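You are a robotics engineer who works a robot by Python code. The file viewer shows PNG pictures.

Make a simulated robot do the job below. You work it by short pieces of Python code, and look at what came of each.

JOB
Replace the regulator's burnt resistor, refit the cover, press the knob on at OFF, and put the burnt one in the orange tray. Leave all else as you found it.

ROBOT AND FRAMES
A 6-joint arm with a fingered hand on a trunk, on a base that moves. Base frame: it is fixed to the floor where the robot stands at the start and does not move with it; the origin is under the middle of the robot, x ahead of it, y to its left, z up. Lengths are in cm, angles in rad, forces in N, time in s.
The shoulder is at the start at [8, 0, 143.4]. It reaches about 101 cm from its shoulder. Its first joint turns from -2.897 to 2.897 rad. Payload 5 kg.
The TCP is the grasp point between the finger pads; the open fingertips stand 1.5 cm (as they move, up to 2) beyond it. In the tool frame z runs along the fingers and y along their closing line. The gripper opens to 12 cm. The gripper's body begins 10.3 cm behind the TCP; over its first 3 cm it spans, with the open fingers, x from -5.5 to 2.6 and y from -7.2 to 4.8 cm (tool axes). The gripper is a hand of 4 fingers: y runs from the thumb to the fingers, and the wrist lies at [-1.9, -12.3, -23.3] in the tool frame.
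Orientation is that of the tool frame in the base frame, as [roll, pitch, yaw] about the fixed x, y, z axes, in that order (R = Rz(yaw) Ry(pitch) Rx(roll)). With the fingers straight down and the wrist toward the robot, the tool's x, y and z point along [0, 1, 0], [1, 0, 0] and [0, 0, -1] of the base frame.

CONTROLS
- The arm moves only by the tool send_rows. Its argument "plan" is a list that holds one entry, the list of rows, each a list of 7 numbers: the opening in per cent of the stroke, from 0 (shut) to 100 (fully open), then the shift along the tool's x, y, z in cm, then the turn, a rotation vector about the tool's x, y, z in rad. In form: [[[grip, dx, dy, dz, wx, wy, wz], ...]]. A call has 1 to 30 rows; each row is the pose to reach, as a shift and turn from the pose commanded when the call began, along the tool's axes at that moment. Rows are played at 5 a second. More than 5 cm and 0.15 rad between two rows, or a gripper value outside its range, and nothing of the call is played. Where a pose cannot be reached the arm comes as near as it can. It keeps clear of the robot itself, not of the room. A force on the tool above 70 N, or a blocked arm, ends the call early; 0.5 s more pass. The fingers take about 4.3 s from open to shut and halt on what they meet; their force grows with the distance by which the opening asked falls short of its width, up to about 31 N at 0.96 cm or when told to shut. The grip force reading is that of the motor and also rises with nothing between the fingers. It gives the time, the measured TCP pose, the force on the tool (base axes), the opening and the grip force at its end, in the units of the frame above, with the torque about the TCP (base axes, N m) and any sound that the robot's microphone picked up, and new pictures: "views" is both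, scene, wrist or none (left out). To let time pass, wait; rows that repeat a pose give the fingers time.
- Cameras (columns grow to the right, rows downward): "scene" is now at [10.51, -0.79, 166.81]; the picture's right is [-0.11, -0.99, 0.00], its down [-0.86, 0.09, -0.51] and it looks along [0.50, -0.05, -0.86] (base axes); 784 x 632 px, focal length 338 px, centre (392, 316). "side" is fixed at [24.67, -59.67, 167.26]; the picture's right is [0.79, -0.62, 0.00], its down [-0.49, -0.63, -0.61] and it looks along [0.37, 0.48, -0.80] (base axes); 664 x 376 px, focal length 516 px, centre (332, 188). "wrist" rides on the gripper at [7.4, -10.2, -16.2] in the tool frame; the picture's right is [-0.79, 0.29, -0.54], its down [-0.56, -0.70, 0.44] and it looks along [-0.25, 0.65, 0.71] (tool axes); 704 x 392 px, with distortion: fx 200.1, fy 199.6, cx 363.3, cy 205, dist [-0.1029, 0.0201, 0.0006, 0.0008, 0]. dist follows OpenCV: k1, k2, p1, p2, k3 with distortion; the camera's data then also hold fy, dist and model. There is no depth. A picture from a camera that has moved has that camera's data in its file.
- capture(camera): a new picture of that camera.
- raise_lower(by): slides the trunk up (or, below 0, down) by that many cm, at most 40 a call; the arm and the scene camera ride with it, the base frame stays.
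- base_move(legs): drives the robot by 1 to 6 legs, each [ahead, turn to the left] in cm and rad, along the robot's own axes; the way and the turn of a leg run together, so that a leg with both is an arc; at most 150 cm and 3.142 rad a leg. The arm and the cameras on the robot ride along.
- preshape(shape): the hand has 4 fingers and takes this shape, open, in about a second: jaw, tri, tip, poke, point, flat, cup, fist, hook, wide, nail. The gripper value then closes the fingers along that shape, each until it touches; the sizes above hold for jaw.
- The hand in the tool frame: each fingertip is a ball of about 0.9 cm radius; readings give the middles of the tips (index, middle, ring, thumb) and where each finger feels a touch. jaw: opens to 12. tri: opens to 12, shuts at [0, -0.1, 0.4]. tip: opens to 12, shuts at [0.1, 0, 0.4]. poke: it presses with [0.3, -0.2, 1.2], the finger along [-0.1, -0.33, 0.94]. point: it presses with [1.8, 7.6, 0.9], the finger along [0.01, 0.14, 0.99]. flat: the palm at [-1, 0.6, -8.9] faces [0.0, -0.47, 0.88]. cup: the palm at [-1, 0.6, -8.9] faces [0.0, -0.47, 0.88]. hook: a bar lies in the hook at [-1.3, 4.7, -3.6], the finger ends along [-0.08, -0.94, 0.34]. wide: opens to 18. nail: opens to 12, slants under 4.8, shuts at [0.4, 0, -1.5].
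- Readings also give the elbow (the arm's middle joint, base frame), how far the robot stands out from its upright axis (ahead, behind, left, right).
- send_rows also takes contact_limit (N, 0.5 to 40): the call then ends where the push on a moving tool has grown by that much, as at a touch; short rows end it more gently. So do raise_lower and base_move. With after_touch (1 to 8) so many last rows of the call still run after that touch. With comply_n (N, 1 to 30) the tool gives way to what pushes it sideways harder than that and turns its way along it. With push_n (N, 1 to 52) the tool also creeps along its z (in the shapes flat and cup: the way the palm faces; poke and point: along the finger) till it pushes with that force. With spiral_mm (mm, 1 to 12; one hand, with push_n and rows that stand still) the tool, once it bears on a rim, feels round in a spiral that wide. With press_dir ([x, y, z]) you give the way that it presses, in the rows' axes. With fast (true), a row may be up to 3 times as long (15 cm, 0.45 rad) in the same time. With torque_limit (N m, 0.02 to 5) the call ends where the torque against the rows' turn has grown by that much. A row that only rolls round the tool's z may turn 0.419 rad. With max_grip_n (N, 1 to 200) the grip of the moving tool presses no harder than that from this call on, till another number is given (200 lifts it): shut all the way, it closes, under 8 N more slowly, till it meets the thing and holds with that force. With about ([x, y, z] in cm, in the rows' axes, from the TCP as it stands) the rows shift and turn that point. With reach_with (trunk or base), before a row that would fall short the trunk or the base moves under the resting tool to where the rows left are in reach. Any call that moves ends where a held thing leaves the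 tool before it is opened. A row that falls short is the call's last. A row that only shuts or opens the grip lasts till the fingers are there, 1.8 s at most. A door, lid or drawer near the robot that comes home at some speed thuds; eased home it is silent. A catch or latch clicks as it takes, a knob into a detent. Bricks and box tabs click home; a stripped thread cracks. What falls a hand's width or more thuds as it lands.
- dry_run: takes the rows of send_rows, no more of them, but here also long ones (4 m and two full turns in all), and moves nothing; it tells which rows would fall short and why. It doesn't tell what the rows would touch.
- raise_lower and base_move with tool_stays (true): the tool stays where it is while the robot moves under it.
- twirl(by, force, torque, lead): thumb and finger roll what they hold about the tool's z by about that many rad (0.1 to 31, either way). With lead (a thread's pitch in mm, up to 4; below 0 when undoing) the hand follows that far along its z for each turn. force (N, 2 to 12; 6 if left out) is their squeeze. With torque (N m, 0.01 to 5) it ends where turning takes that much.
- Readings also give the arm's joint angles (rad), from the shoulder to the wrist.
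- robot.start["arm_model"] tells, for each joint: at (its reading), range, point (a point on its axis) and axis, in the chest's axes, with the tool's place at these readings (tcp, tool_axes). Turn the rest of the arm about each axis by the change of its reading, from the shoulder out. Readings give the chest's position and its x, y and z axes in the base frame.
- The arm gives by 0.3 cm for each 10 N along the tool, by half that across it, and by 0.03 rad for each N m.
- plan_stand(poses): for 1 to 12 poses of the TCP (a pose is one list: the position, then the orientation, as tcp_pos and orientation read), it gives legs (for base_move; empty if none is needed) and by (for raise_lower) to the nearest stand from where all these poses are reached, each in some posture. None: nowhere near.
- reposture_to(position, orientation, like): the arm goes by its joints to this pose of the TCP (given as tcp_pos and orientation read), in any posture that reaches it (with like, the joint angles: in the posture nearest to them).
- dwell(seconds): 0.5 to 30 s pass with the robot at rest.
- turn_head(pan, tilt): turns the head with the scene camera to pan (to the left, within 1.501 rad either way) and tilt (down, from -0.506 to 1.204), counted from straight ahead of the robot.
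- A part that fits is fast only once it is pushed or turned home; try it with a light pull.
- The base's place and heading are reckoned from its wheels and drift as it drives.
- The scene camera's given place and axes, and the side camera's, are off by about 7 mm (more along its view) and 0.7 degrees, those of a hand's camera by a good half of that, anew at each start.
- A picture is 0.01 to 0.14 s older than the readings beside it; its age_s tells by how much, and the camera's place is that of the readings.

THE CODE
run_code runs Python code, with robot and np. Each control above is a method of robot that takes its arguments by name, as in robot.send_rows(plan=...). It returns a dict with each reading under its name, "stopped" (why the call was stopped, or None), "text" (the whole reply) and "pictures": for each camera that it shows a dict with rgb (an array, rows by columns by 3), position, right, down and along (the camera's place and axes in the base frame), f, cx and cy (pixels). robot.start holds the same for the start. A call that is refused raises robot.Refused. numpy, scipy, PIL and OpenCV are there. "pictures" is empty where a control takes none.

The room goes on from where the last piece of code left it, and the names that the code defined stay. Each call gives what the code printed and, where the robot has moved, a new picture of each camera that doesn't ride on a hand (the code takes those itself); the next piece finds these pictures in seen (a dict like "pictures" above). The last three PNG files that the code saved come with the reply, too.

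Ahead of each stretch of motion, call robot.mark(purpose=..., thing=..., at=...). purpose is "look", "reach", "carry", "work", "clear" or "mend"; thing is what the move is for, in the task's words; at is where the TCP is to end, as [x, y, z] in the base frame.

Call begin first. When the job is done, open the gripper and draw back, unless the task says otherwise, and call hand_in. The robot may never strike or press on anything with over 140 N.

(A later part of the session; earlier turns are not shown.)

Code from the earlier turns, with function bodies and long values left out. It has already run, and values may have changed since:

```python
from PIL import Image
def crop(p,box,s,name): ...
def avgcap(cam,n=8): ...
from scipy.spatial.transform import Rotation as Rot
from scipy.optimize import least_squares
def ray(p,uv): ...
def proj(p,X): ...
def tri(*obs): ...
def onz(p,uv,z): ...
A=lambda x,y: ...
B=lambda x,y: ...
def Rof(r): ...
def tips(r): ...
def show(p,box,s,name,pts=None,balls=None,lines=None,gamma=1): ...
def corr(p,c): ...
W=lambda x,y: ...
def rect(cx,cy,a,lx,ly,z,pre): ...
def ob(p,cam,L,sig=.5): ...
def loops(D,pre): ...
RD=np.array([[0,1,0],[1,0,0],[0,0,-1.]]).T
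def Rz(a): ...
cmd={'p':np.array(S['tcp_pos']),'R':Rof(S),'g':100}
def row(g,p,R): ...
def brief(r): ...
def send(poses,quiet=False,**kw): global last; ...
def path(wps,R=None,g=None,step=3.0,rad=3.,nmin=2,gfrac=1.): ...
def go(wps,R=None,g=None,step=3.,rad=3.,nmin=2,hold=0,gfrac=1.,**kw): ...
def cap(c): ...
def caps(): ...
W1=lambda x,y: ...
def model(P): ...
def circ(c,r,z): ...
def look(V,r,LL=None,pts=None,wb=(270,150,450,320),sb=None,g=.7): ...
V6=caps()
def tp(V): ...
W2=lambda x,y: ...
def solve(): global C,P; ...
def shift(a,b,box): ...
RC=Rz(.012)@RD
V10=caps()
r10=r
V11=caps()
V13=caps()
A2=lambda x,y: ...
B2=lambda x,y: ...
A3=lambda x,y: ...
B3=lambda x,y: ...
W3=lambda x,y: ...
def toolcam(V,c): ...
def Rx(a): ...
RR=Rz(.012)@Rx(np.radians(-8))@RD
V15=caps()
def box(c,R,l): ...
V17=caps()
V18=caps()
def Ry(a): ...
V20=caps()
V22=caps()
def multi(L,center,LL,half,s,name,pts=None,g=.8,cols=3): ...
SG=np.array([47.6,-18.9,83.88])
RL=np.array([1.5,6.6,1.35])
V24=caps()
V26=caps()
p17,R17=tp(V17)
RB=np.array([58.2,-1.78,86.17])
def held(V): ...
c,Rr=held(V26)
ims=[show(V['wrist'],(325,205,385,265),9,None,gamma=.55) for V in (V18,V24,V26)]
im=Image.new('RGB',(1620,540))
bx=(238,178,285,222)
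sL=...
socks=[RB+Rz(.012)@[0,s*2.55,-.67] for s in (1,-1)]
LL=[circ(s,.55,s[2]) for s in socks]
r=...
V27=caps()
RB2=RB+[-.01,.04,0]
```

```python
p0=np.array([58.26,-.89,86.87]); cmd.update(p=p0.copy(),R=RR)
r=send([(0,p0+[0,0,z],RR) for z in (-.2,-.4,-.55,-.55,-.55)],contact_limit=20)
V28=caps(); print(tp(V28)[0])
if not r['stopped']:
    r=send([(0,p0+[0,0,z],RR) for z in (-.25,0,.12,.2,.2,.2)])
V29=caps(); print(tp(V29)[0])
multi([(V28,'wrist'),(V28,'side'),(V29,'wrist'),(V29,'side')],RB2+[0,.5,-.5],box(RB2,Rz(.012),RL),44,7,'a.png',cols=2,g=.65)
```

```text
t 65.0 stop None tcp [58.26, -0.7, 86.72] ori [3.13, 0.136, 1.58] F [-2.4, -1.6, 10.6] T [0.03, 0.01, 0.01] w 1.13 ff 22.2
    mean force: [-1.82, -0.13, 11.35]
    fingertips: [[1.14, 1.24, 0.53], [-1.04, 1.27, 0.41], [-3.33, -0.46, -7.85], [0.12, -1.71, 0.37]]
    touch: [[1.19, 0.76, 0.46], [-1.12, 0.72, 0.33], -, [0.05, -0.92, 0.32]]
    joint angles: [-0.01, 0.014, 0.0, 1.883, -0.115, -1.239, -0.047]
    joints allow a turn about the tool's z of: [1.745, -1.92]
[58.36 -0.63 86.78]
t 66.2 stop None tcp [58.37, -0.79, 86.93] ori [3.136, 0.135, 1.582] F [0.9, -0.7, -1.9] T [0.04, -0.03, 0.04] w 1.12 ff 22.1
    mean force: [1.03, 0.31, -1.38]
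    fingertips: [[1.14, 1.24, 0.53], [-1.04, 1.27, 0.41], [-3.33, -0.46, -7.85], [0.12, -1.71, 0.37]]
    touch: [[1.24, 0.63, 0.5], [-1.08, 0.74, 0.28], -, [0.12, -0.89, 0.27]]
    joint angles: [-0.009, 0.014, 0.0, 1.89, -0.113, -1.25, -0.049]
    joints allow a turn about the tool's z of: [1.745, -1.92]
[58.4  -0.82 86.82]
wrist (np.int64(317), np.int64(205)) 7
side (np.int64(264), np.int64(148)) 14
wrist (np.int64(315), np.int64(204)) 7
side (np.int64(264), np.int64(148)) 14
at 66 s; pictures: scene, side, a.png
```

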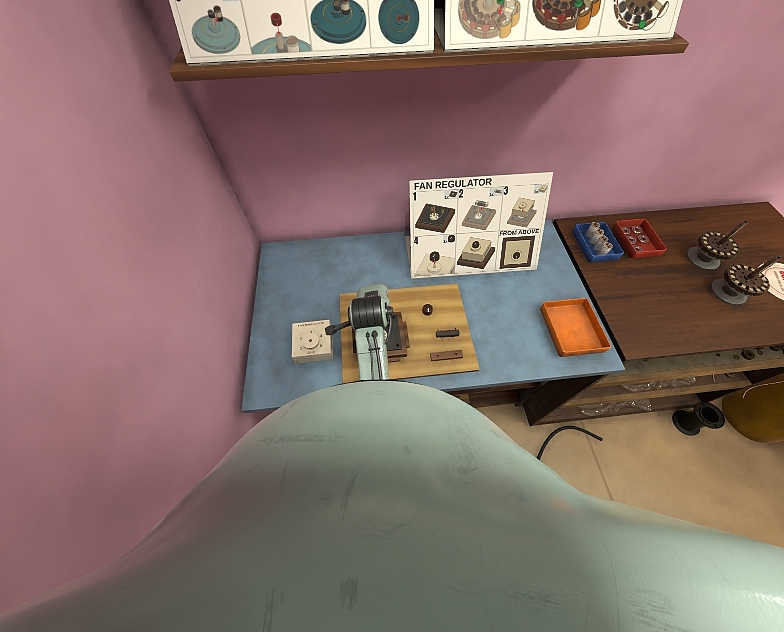

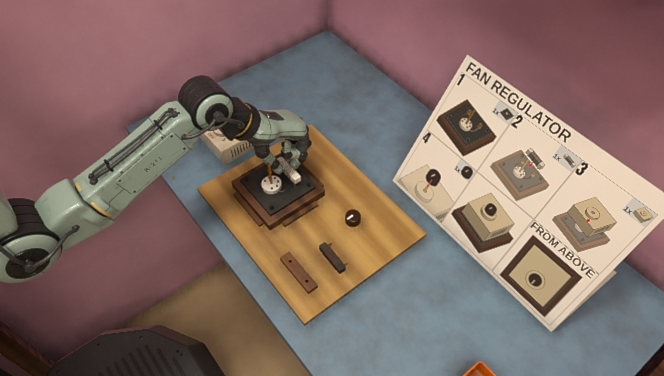

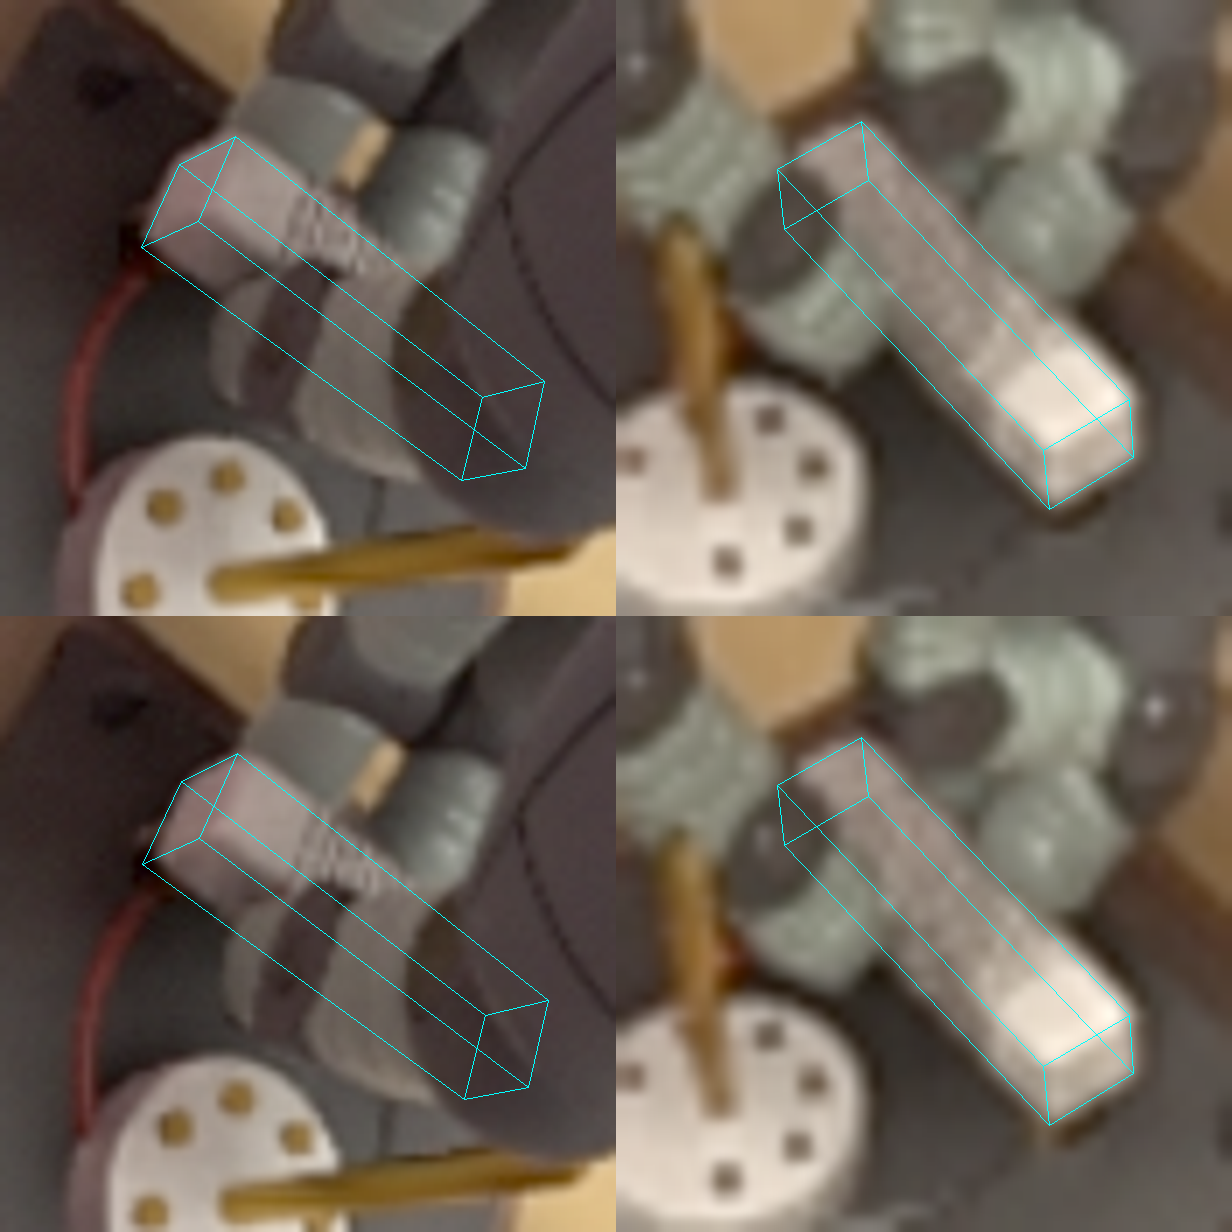

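```python
robot.mark(purpose='clear',thing='new resistor',at=[58.3,-.8,90])
p1=p0+[0.02,0.05,.1]
r=send([(14,p1,RR),(21,p1,RR),(24,p1+[0,0,.05],RR),(24,p1+[0,0,.3],RR)])
if r['finger_force']<2:
    robot.mark(purpose='reach',thing='cover',at=[55.45,17.55,83.4])
    ps=path([(58.4,-.6,93),(55.5,17.55,93),(55.5,17.55,87.3)],R=RC,step=2.1,rad=5)
    n0=next(i for i,q in enumerate(ps) if q[1][2]>89.5); n=len(ps); print(n0,n)
    ps=[(24 if i<n0 else min(100,24+76*(i-n0+1)/(n-n0-1)),q[1],q[2]) for i,q in enumerate(ps)]
    for q in ps[:9]: print(round(q[0]),q[1])
```

```text
t 68.3 stop None tcp [58.31, -0.69, 87.24] ori [3.136, 0.135, 1.58] F [-0.4, 0.1, 0.3] T [0.01, 0.0, 0.02] w 2.94 ff 0.1
    fingertips: [[1.04, 2.37, 0.42], [-1.08, 2.26, 0.51], [-3.35, -0.82, -6.46], [0.01, -2.4, 0.26]]
    joint angles: [-0.012, 0.016, 0.0, 1.897, -0.115, -1.26, -0.047]
    joints allow a turn about the tool's z of: [1.745, -1.92]
2 17
24 [58.3  -0.81 88.07]
24 [58.32 -0.76 89.16]
29 [58.34 -0.67 90.52]
35 [58.27  0.05 91.88]
40 [58.04  1.58 92.67]
46 [57.76  3.42 92.97]
51 [57.44  5.38 93.  ]
57 [57.12  7.41 93.  ]
62 [56.79  9.45 93.  ]
at 68 s; pictures: scene, side
```

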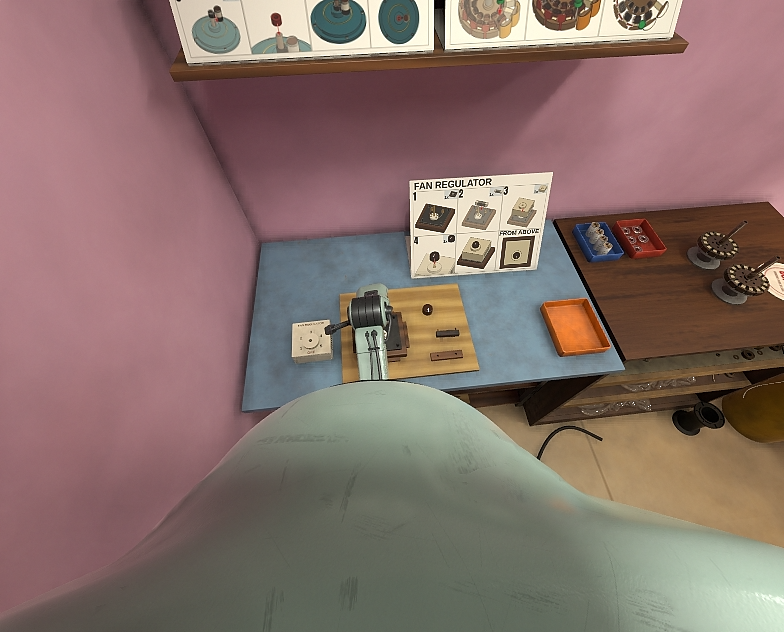

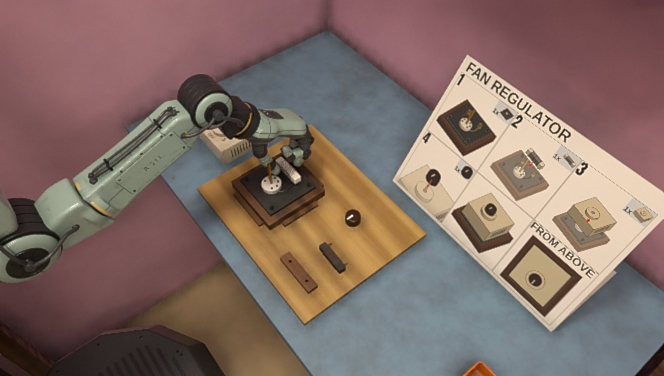

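```python
r=send(ps)
V30=caps(); r30=r; print(tp(V30)[0])
CL=np.array([10.55,10.55,4.58])
def coverlines(c,R):
    b=c+R@[-1.43,0,0]; t=np.linspace(0,2*np.pi,50)
    ci=lambda r,z:np.array([b+R@[r*np.cos(a),r*np.sin(a),z] for a in t])
    return box(c,R,CL)+[ci(2.2,2.29+.9),ci(.42,2.29+.9)]
CC=np.array([55.4,17.55,82.6])
multi([(V30,'wrist'),(V22,'side'),(V22,'scene')],CC,coverlines(CC,Rz(.012)),90,3,'a.png',g=.8)
multi([(V30,'side'),(V30,'scene')],RB2,box(RB2,Rz(.012),RL),50,8,'b.png',cols=2,g=.7)
```

```text
t 72.1 stop None tcp [55.57, 17.65, 87.25] ori [-3.139, 0.002, 1.582] F [0.2, -0.3, 0.7] T [0.02, 0.01, -0.03] w 10.91 ff 0.1
    fingertips: [[1.05, 6.28, 0.48], [-1.16, 6.4, 0.51], [-3.35, -0.82, -6.46], [0.06, -6.5, 0.32]]
    joint angles: [-0.419, 0.035, 0.0, 1.878, -0.251, -1.319, 0.394]
    joints allow a turn about the tool's z of: [1.396, -2.269]
[55.48 17.63 87.23]
wrist (np.int64(253), np.int64(164)) 3
side (np.int64(184), np.int64(88)) 6
scene (np.int64(267), np.int64(296)) 6
side (np.int64(263), np.int64(145)) 16
scene (np.int64(353), np.int64(296)) 16
at 72 s; pictures: scene, side, a.png, b.png
```

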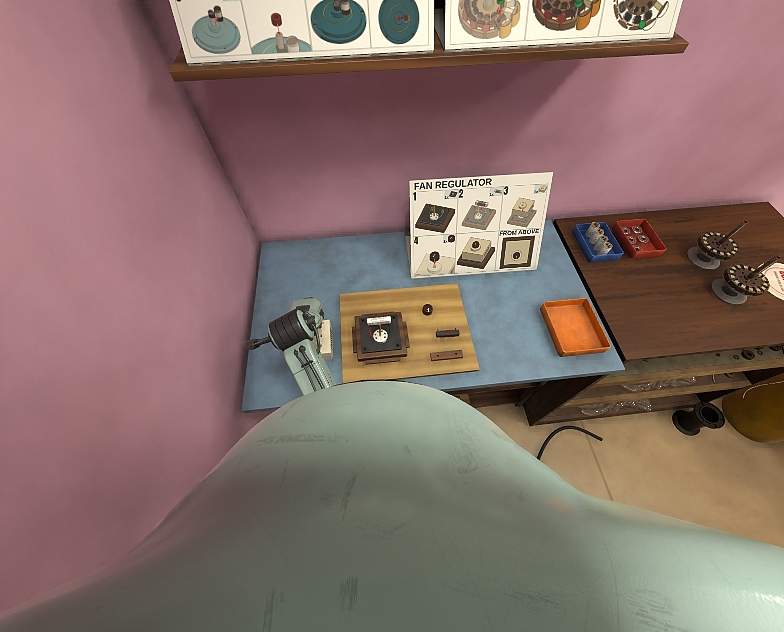

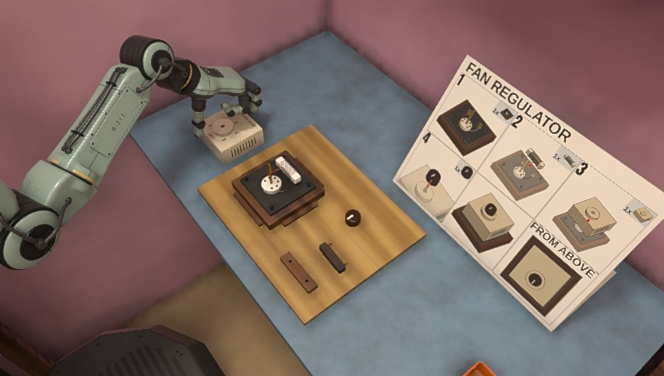

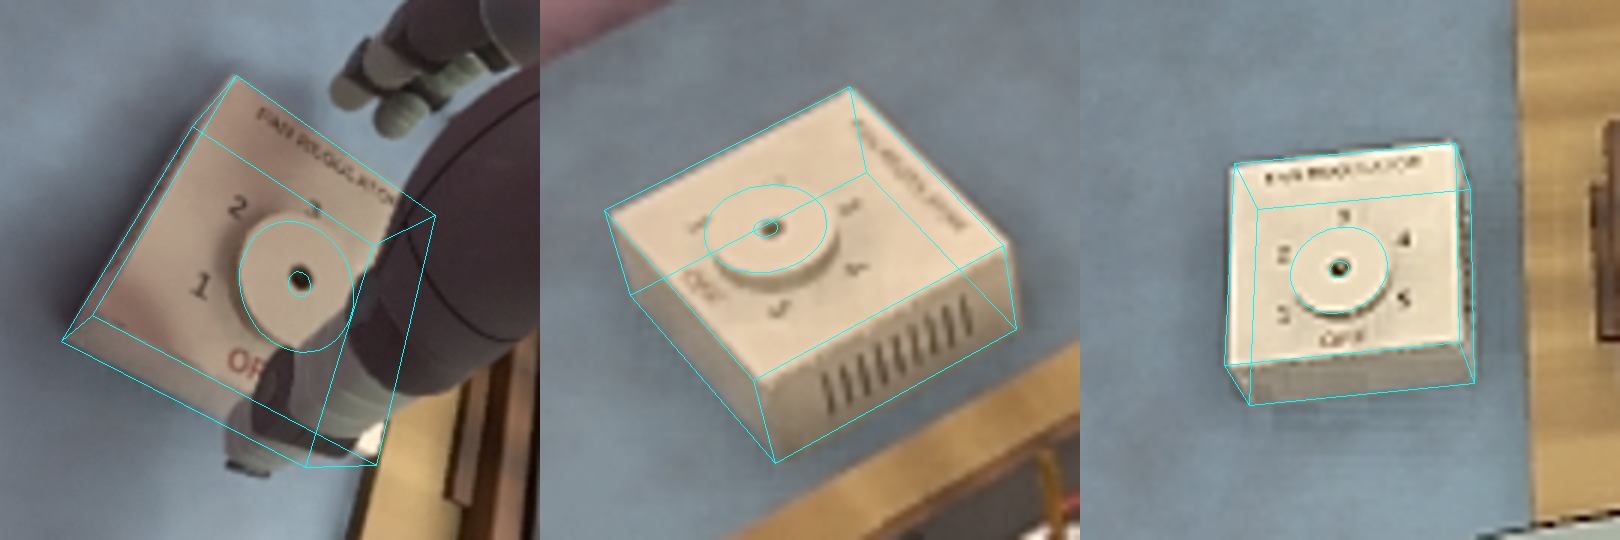

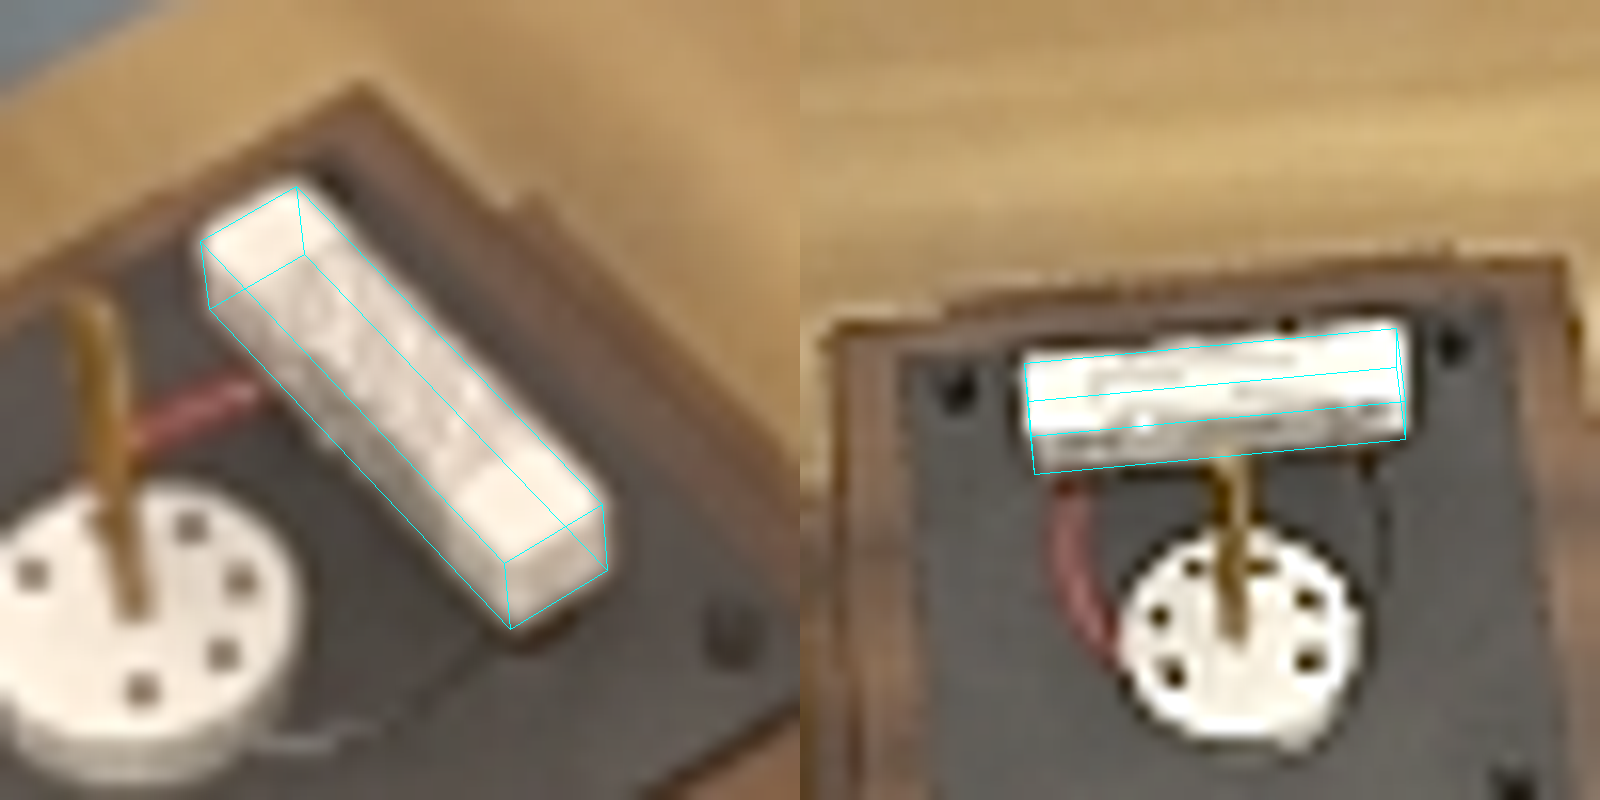

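```python
CG2=np.array([55.55,17.45,83.45])
r=go([(55.65,17.47,85),CG2+[.05,0,0]],step=1.4,contact_limit=4)
if not r['stopped']:
    r=send([(90,CG2,RC),(0,CG2,RC),(0,CG2,RC)],max_grip_n=20)
V31=caps(); r31=r; print(tp(V31)[0])
def pair(Vs,bx,s,name,g=.7):
    ims=[show(V['wrist'],bx,s,None,gamma=g) for V in Vs]; im=Image.new('RGB',(ims[0].width*len(ims),ims[0].height))
    for i,m in enumerate(ims): im.paste(m,(m.width*i,0))
    im.save(name)
pair([V10,V31],(275,160,420,325),6,'a.png')
```

```text
t 74.1 stop None tcp [55.63, 17.56, 83.41] ori [-3.139, 0.002, 1.582] F [-0.2, 0.1, 0.0] T [0.01, -0.02, 0.03] w 12.01 ff 0.0
    fingertips: [[1.04, 6.98, 0.34], [-1.1, 6.8, 0.51], [-3.35, -0.82, -6.46], [-0.01, -6.98, 0.24]]
    joint angles: [-0.415, 0.021, 0.0, 1.78, -0.258, -1.21, 0.421]
    joints allow a turn about the tool's z of: [1.571, -2.793]
t 75.6 stop None tcp [55.4, 17.45, 83.47] ori [3.14, 0.002, 1.582] F [0.5, 0.1, 1.5] T [0.01, -0.08, 0.02] w 10.76 ff 19.7
    mean force: [0.11, 0.1, 1.38]
    fingertips: [[1.12, 6.19, 0.48], [-1.14, 6.05, 0.51], [-3.39, -0.68, -7.5], [0.05, -6.03, 0.42]]
    touch: [[1.23, 5.39, -1.13], [-1.2, 5.4, 0.52], -, [0.09, -5.24, -1.01]]
    joint angles: [-0.415, 0.016, 0.0, 1.785, -0.258, -1.206, 0.422]
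    joints allow a turn about the tool's z of: [1.571, -2.793]
[55.53 17.59 83.47]
at 76 s; pictures: scene, side, a.png
```

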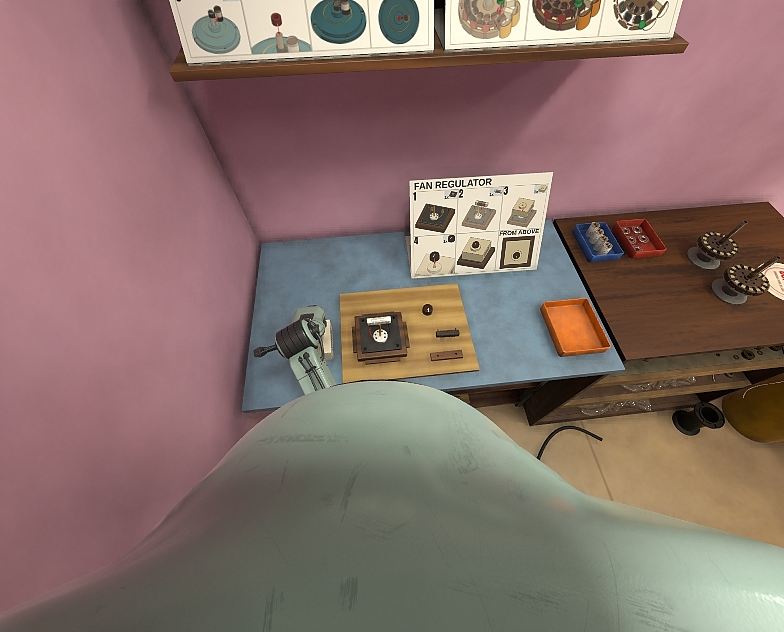

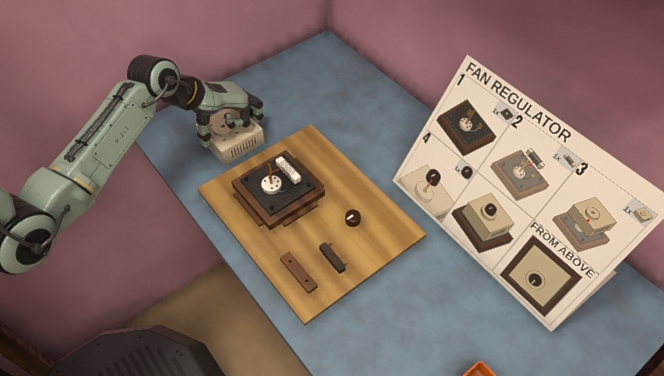

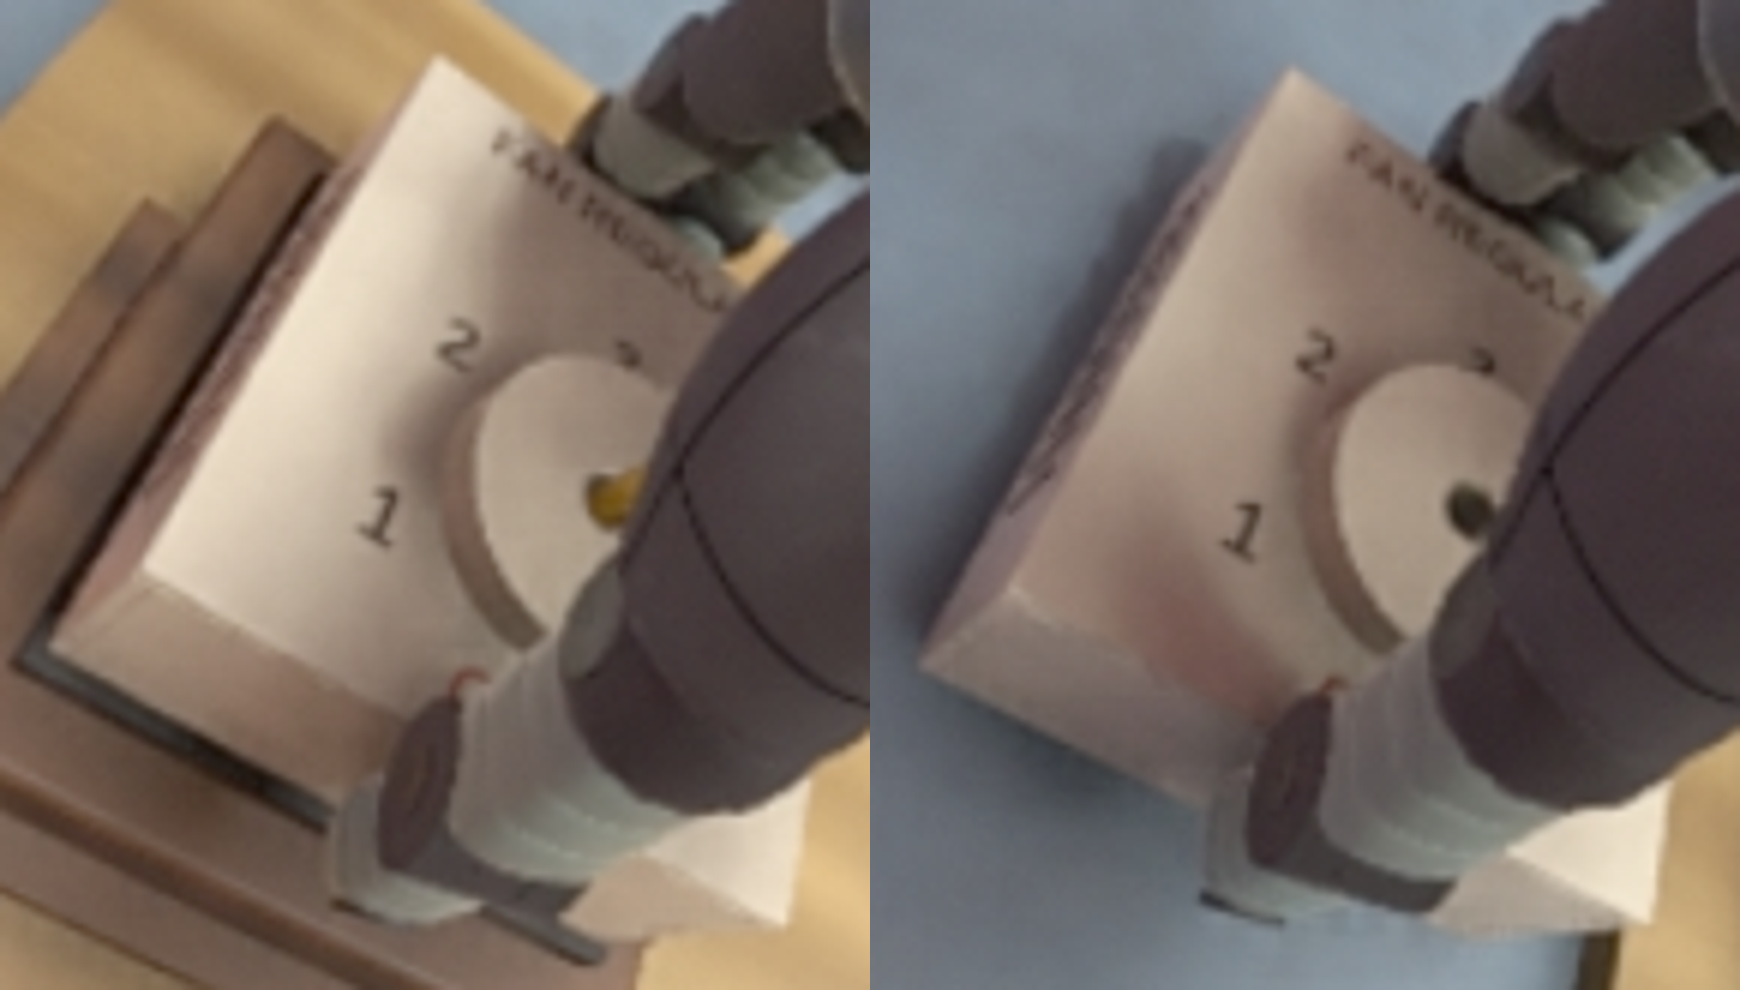

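```python
robot.mark(purpose='carry',thing='cover',at=[55.5,-1.85,87.4])
r=go([(55.55,17.45,98.5),(55.52,-1.9,98.5),(55.52,-1.9,92)],step=3.,rad=3.5,hold=1)
V32=caps(); r32=r; print(tp(V32)[0])
pair([V11,V32],(265,160,420,345),5,'a.png')
show(V32['wrist'],(275,160,420,325),9,'b.png',gamma=.7)
show(V10['wrist'],(275,160,420,325),9,'c.png',gamma=.7)
```

```text
t 79.5 stop None tcp [55.48, -1.69, 91.92] ori [3.141, -0.001, 1.583] F [-0.2, 0.6, -1.2] T [-0.01, 0.0, -0.01] w 10.72 ff 19.8
    fingertips: [[1.12, 6.19, 0.48], [-1.14, 6.05, 0.51], [-3.29, -0.53, -7.82], [0.05, -6.03, 0.42]]
    touch: [[1.24, 5.41, -1.1], [-1.12, 5.43, 0.46], -, [-0.03, -5.18, -0.92]]
    joint angles: [0.112, -0.007, 0.0, 2.066, 0.077, -1.417, -0.11]
    joints allow a turn about the tool's z of: [1.396, -1.396]
[55.56 -1.93 91.87]
at 79 s; pictures: scene, side, a.png, b.png, c.png
```

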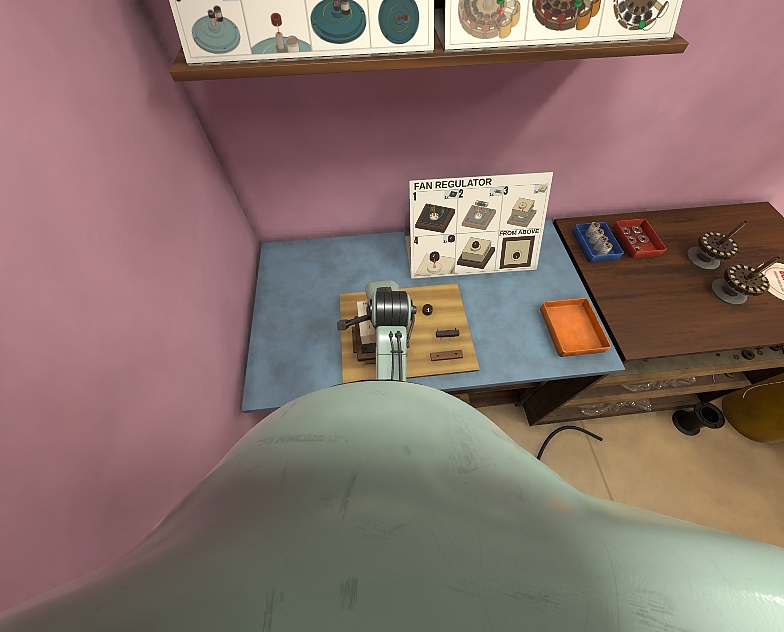

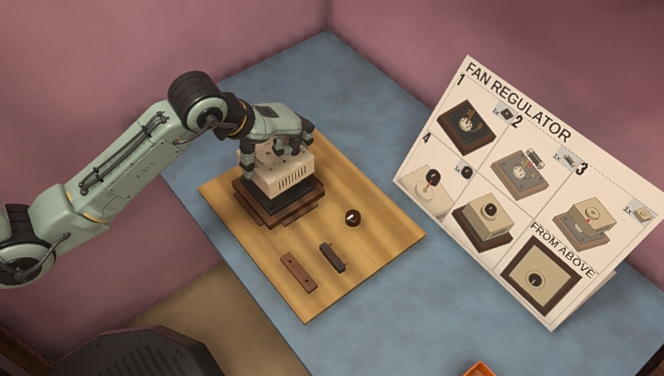

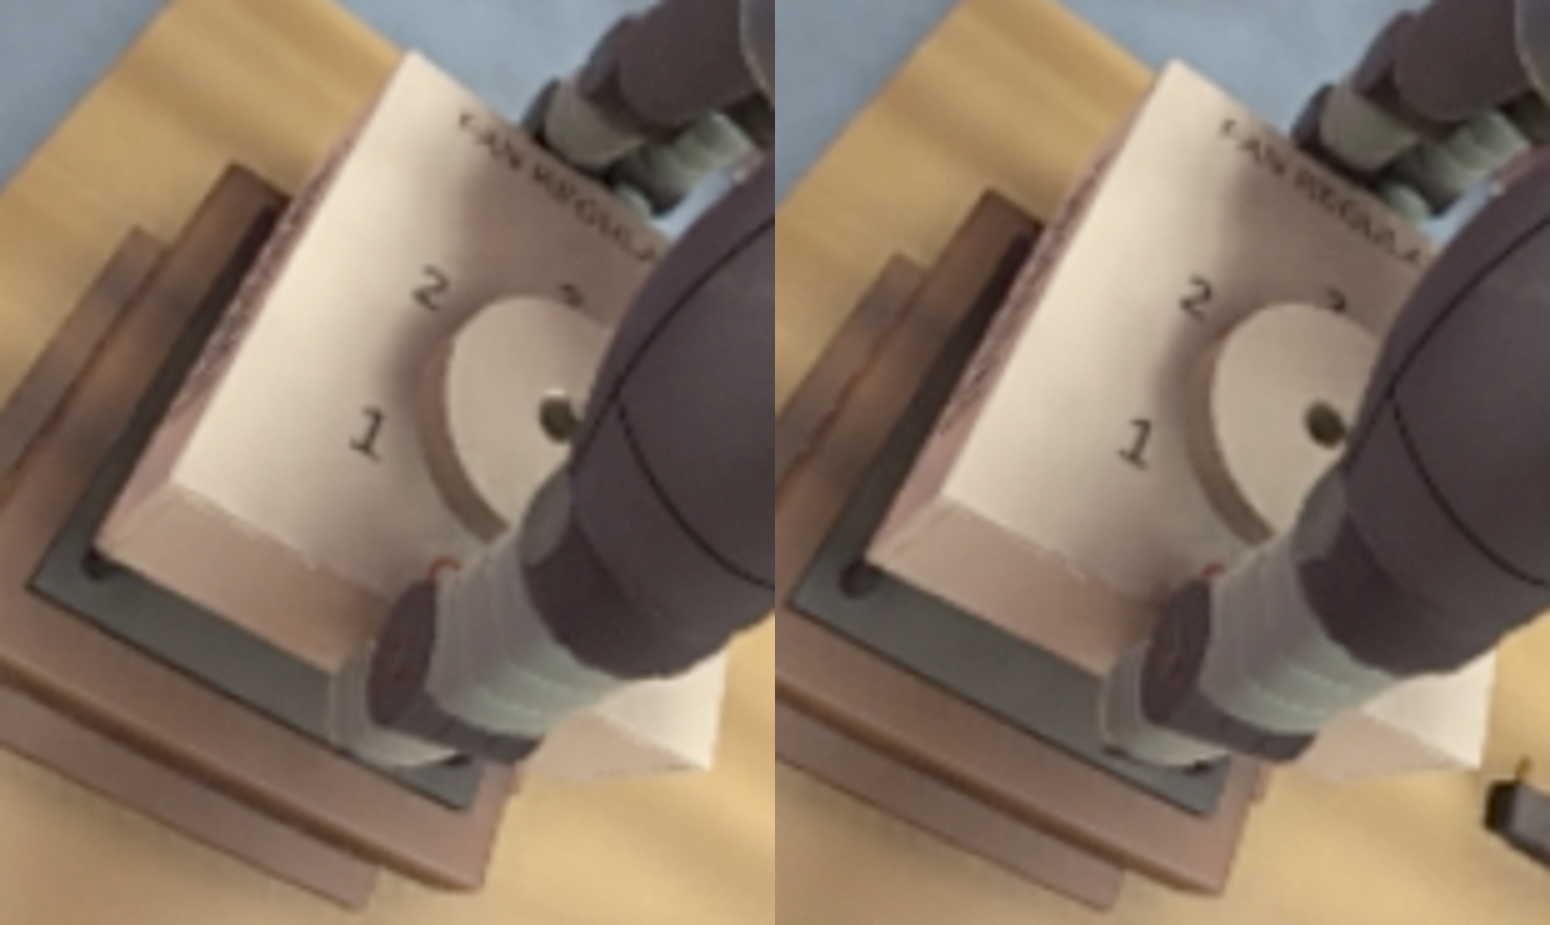

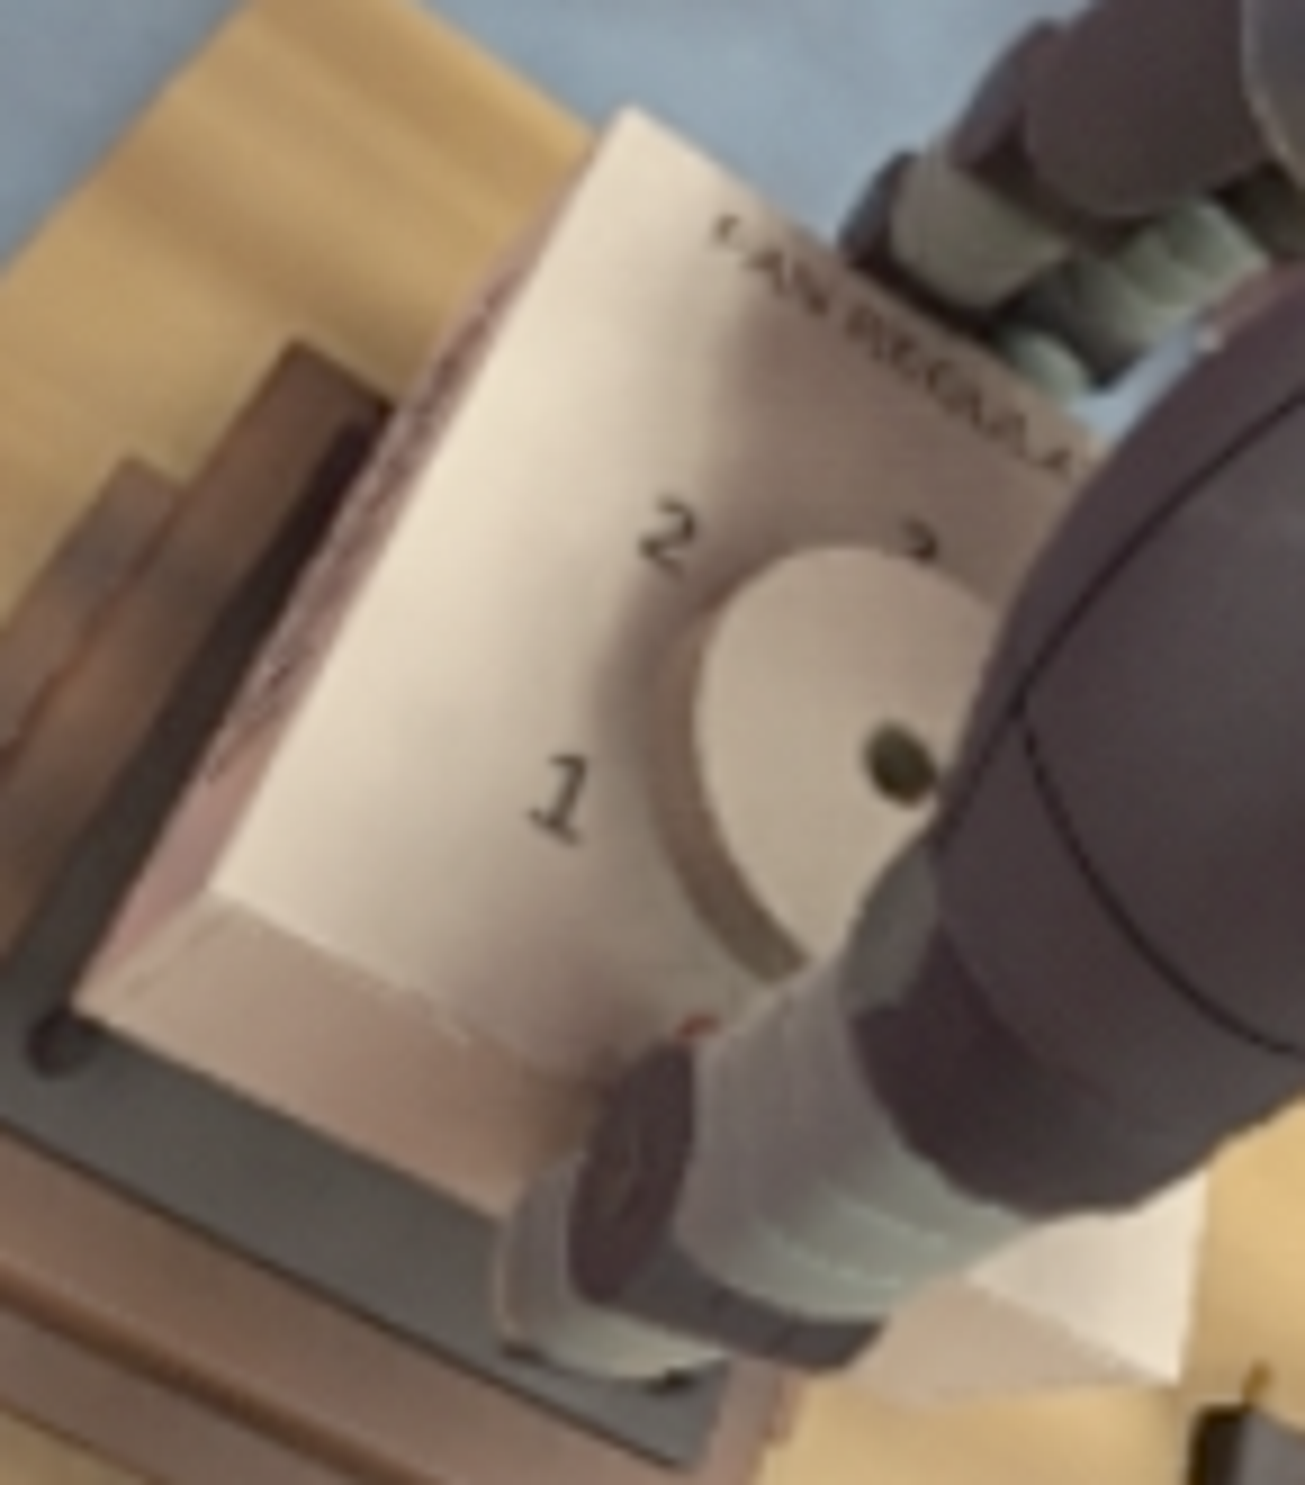

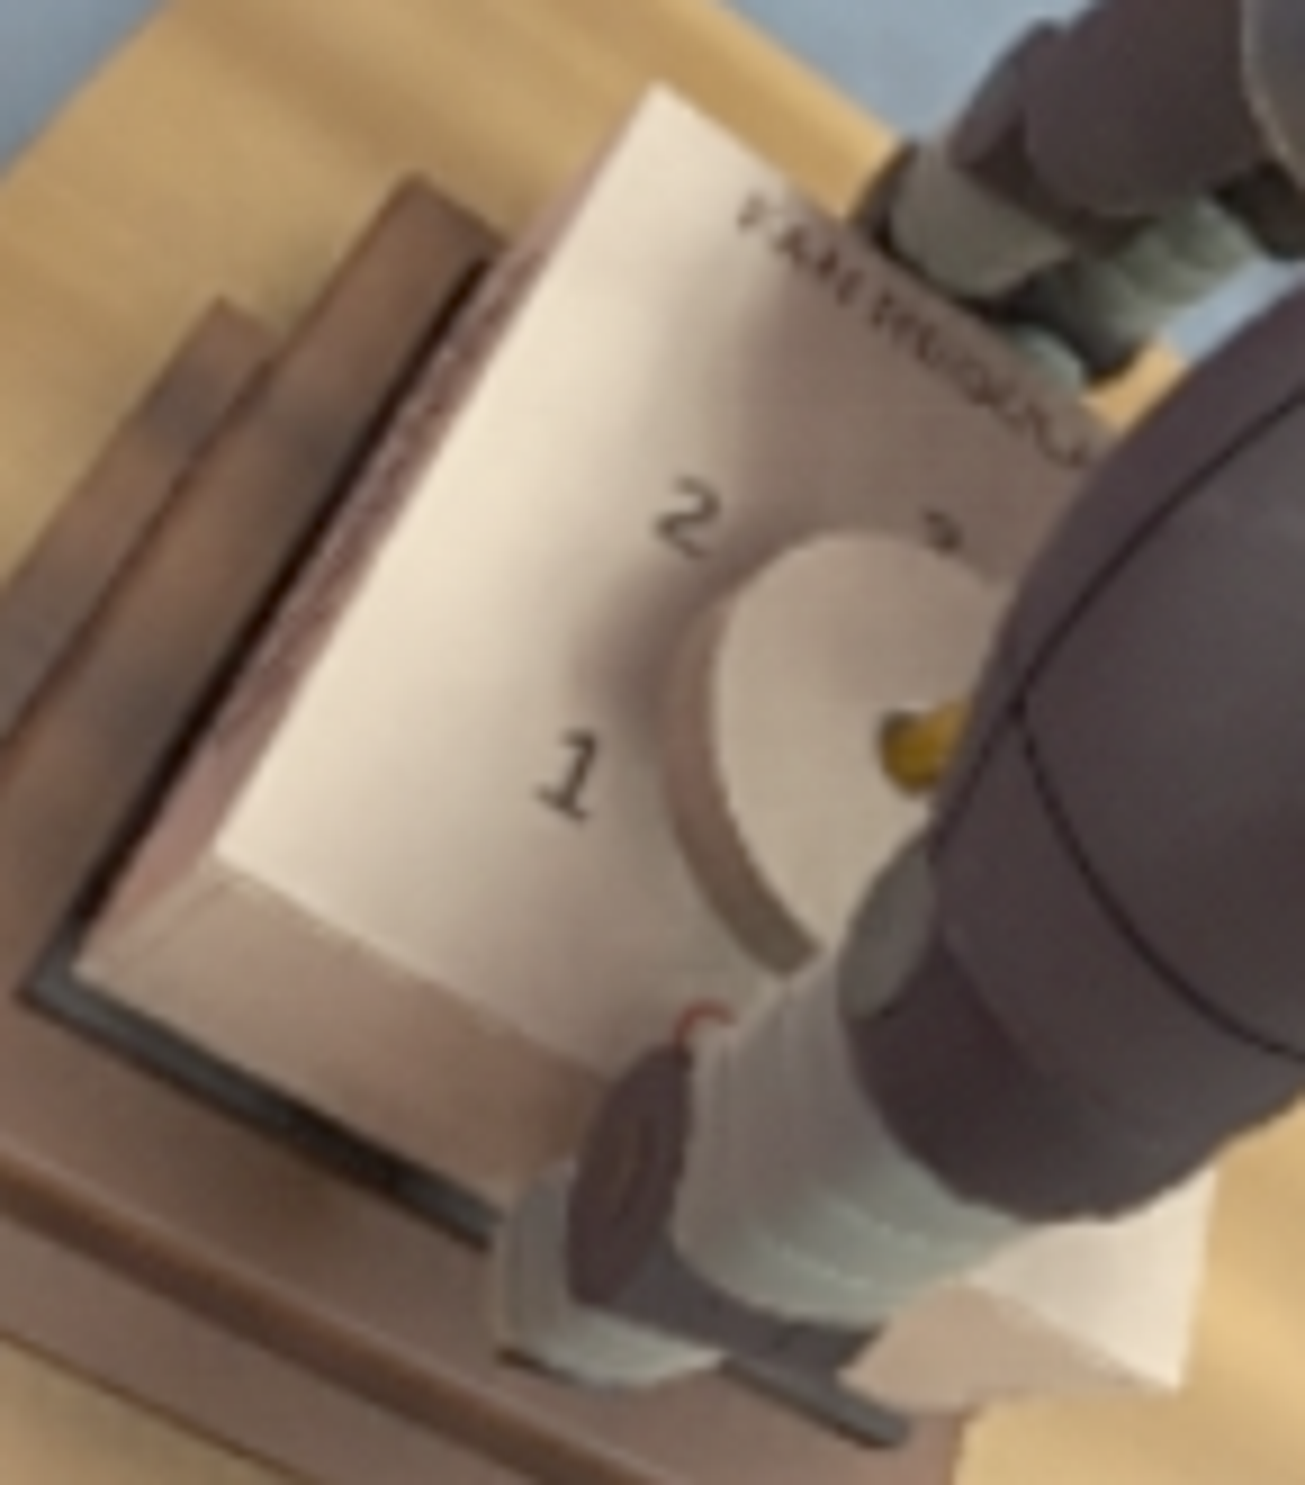

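```python
W9=lambda x,y:(275+x/9,160+y/9)
qw=toolcam(V10,'wrist')
M=[((659,82),(629,103),-1.53),((217,850),(212,885),-1.53),((1177,1390),(1174,1384),-1.53),((75,968),(72,1005),3.05),((688,518),(668,538),-1.53),((572,780),(563,803),-1.53),((917,754),(900,765),-2.43),((942,530),(920,541),-1.53)]
X0=np.array([onz(qw,W9(*a),z) for a,b,z in M]); print(X0)
U1=np.array([W9(*b) for a,b,z in M])
f=lambda x:np.r_[((proj(qw,Rot.from_rotvec(x[:3]).apply(X0)+x[3:])-U1)/.3).ravel(),x[:2]/.015]
s=least_squares(f,np.zeros(6)); print(np.degrees(s.x[:3]),s.x[3:],s.fun.round(1),np.sqrt(np.diag(np.linalg.inv(s.jac.T@s.jac)))*[57,57,57,1,1,1])
dR=Rot.from_rotvec(s.x[:3]).as_matrix(); dt=s.x[3:]
print('base shift px',shift(V10['side'],V32['side'],(245,207,325,232)),shift(V11['side'],V32['side'],(245,207,325,232)),shift(V6['scene'],V30['scene'],(352,353,412,366)),shift(V13['scene'],V30['scene'],(352,328,412,366)))
R10=Rof(r10); p10=(np.array(r10['tcp_pos'])+tp(V10)[0])/2
Rn=R10@dR.T; pn=p10-Rn@dt
print(pn,np.degrees(Rot.from_matrix(Rn@RD.T).as_rotvec()),'now',np.degrees(Rot.from_matrix(Rof(r32)@RD.T).as_rotvec()))
p32=(np.array(r32['tcp_pos'])+tp(V32)[0])/2; R32=Rof(r32)
C0=np.array([55.46,-1.88,86.52]); T=R32@dR@R10.T
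cn=p32+R32@(dR@R10.T@(C0-p10)+dt); print(cn)
multi([(V32,'side'),(V32,'scene')],cn,coverlines(cn,T@Rz(.012)),100,4,'a.png',cols=2)
multi([(V10,'side'),(V10,'scene')],C0,coverlines(C0,Rz(.012)),100,4,'b.png',cols=2)
```

```text
[[ 5.26  5.46 -1.53]
 [ 5.18 -5.04 -1.53]
 [-5.34 -5.03 -1.53]
 [ 5.22 -5.07  3.05]
 [ 2.73  0.4  -1.53]
 [ 2.71 -2.81 -1.53]
 [-0.09 -1.1  -2.43]
 [-0.04  2.29 -1.53]]
[ 0.73 -0.33 -1.58] [-0.02 -0.05  0.31] [-0.6  0.1  0.2  0.3  0.2  0.1  0.  -1.   0.2  0.  -0.6  0.1  0.5  0.4 -0.1 -0.   0.8 -0.4] [0.25 0.27 0.14 0.02 0.02 0.03]
base shift px (array([-0.04,  0.02], dtype=float32), 0.929) (array([-0.07,  0.02], dtype=float32), 0.999) (array([0.08, 0.05], dtype=float32), 0.982) (array([-0.14,  0.07], dtype=float32), 0.984)
[55.46 -1.87 87.59] [ 0.39 -0.76 -1.17] now [ 0.06 -0.03  0.7 ]
[55.51 -1.82 90.83]
side (np.int64(225), np.int64(111)) 8
scene (np.int64(329), np.int64(271)) 8
side (np.int64(227), np.int64(126)) 8
scene (np.int64(330), np.int64(278)) 8
at 79 s; pictures: a.png, b.png
```

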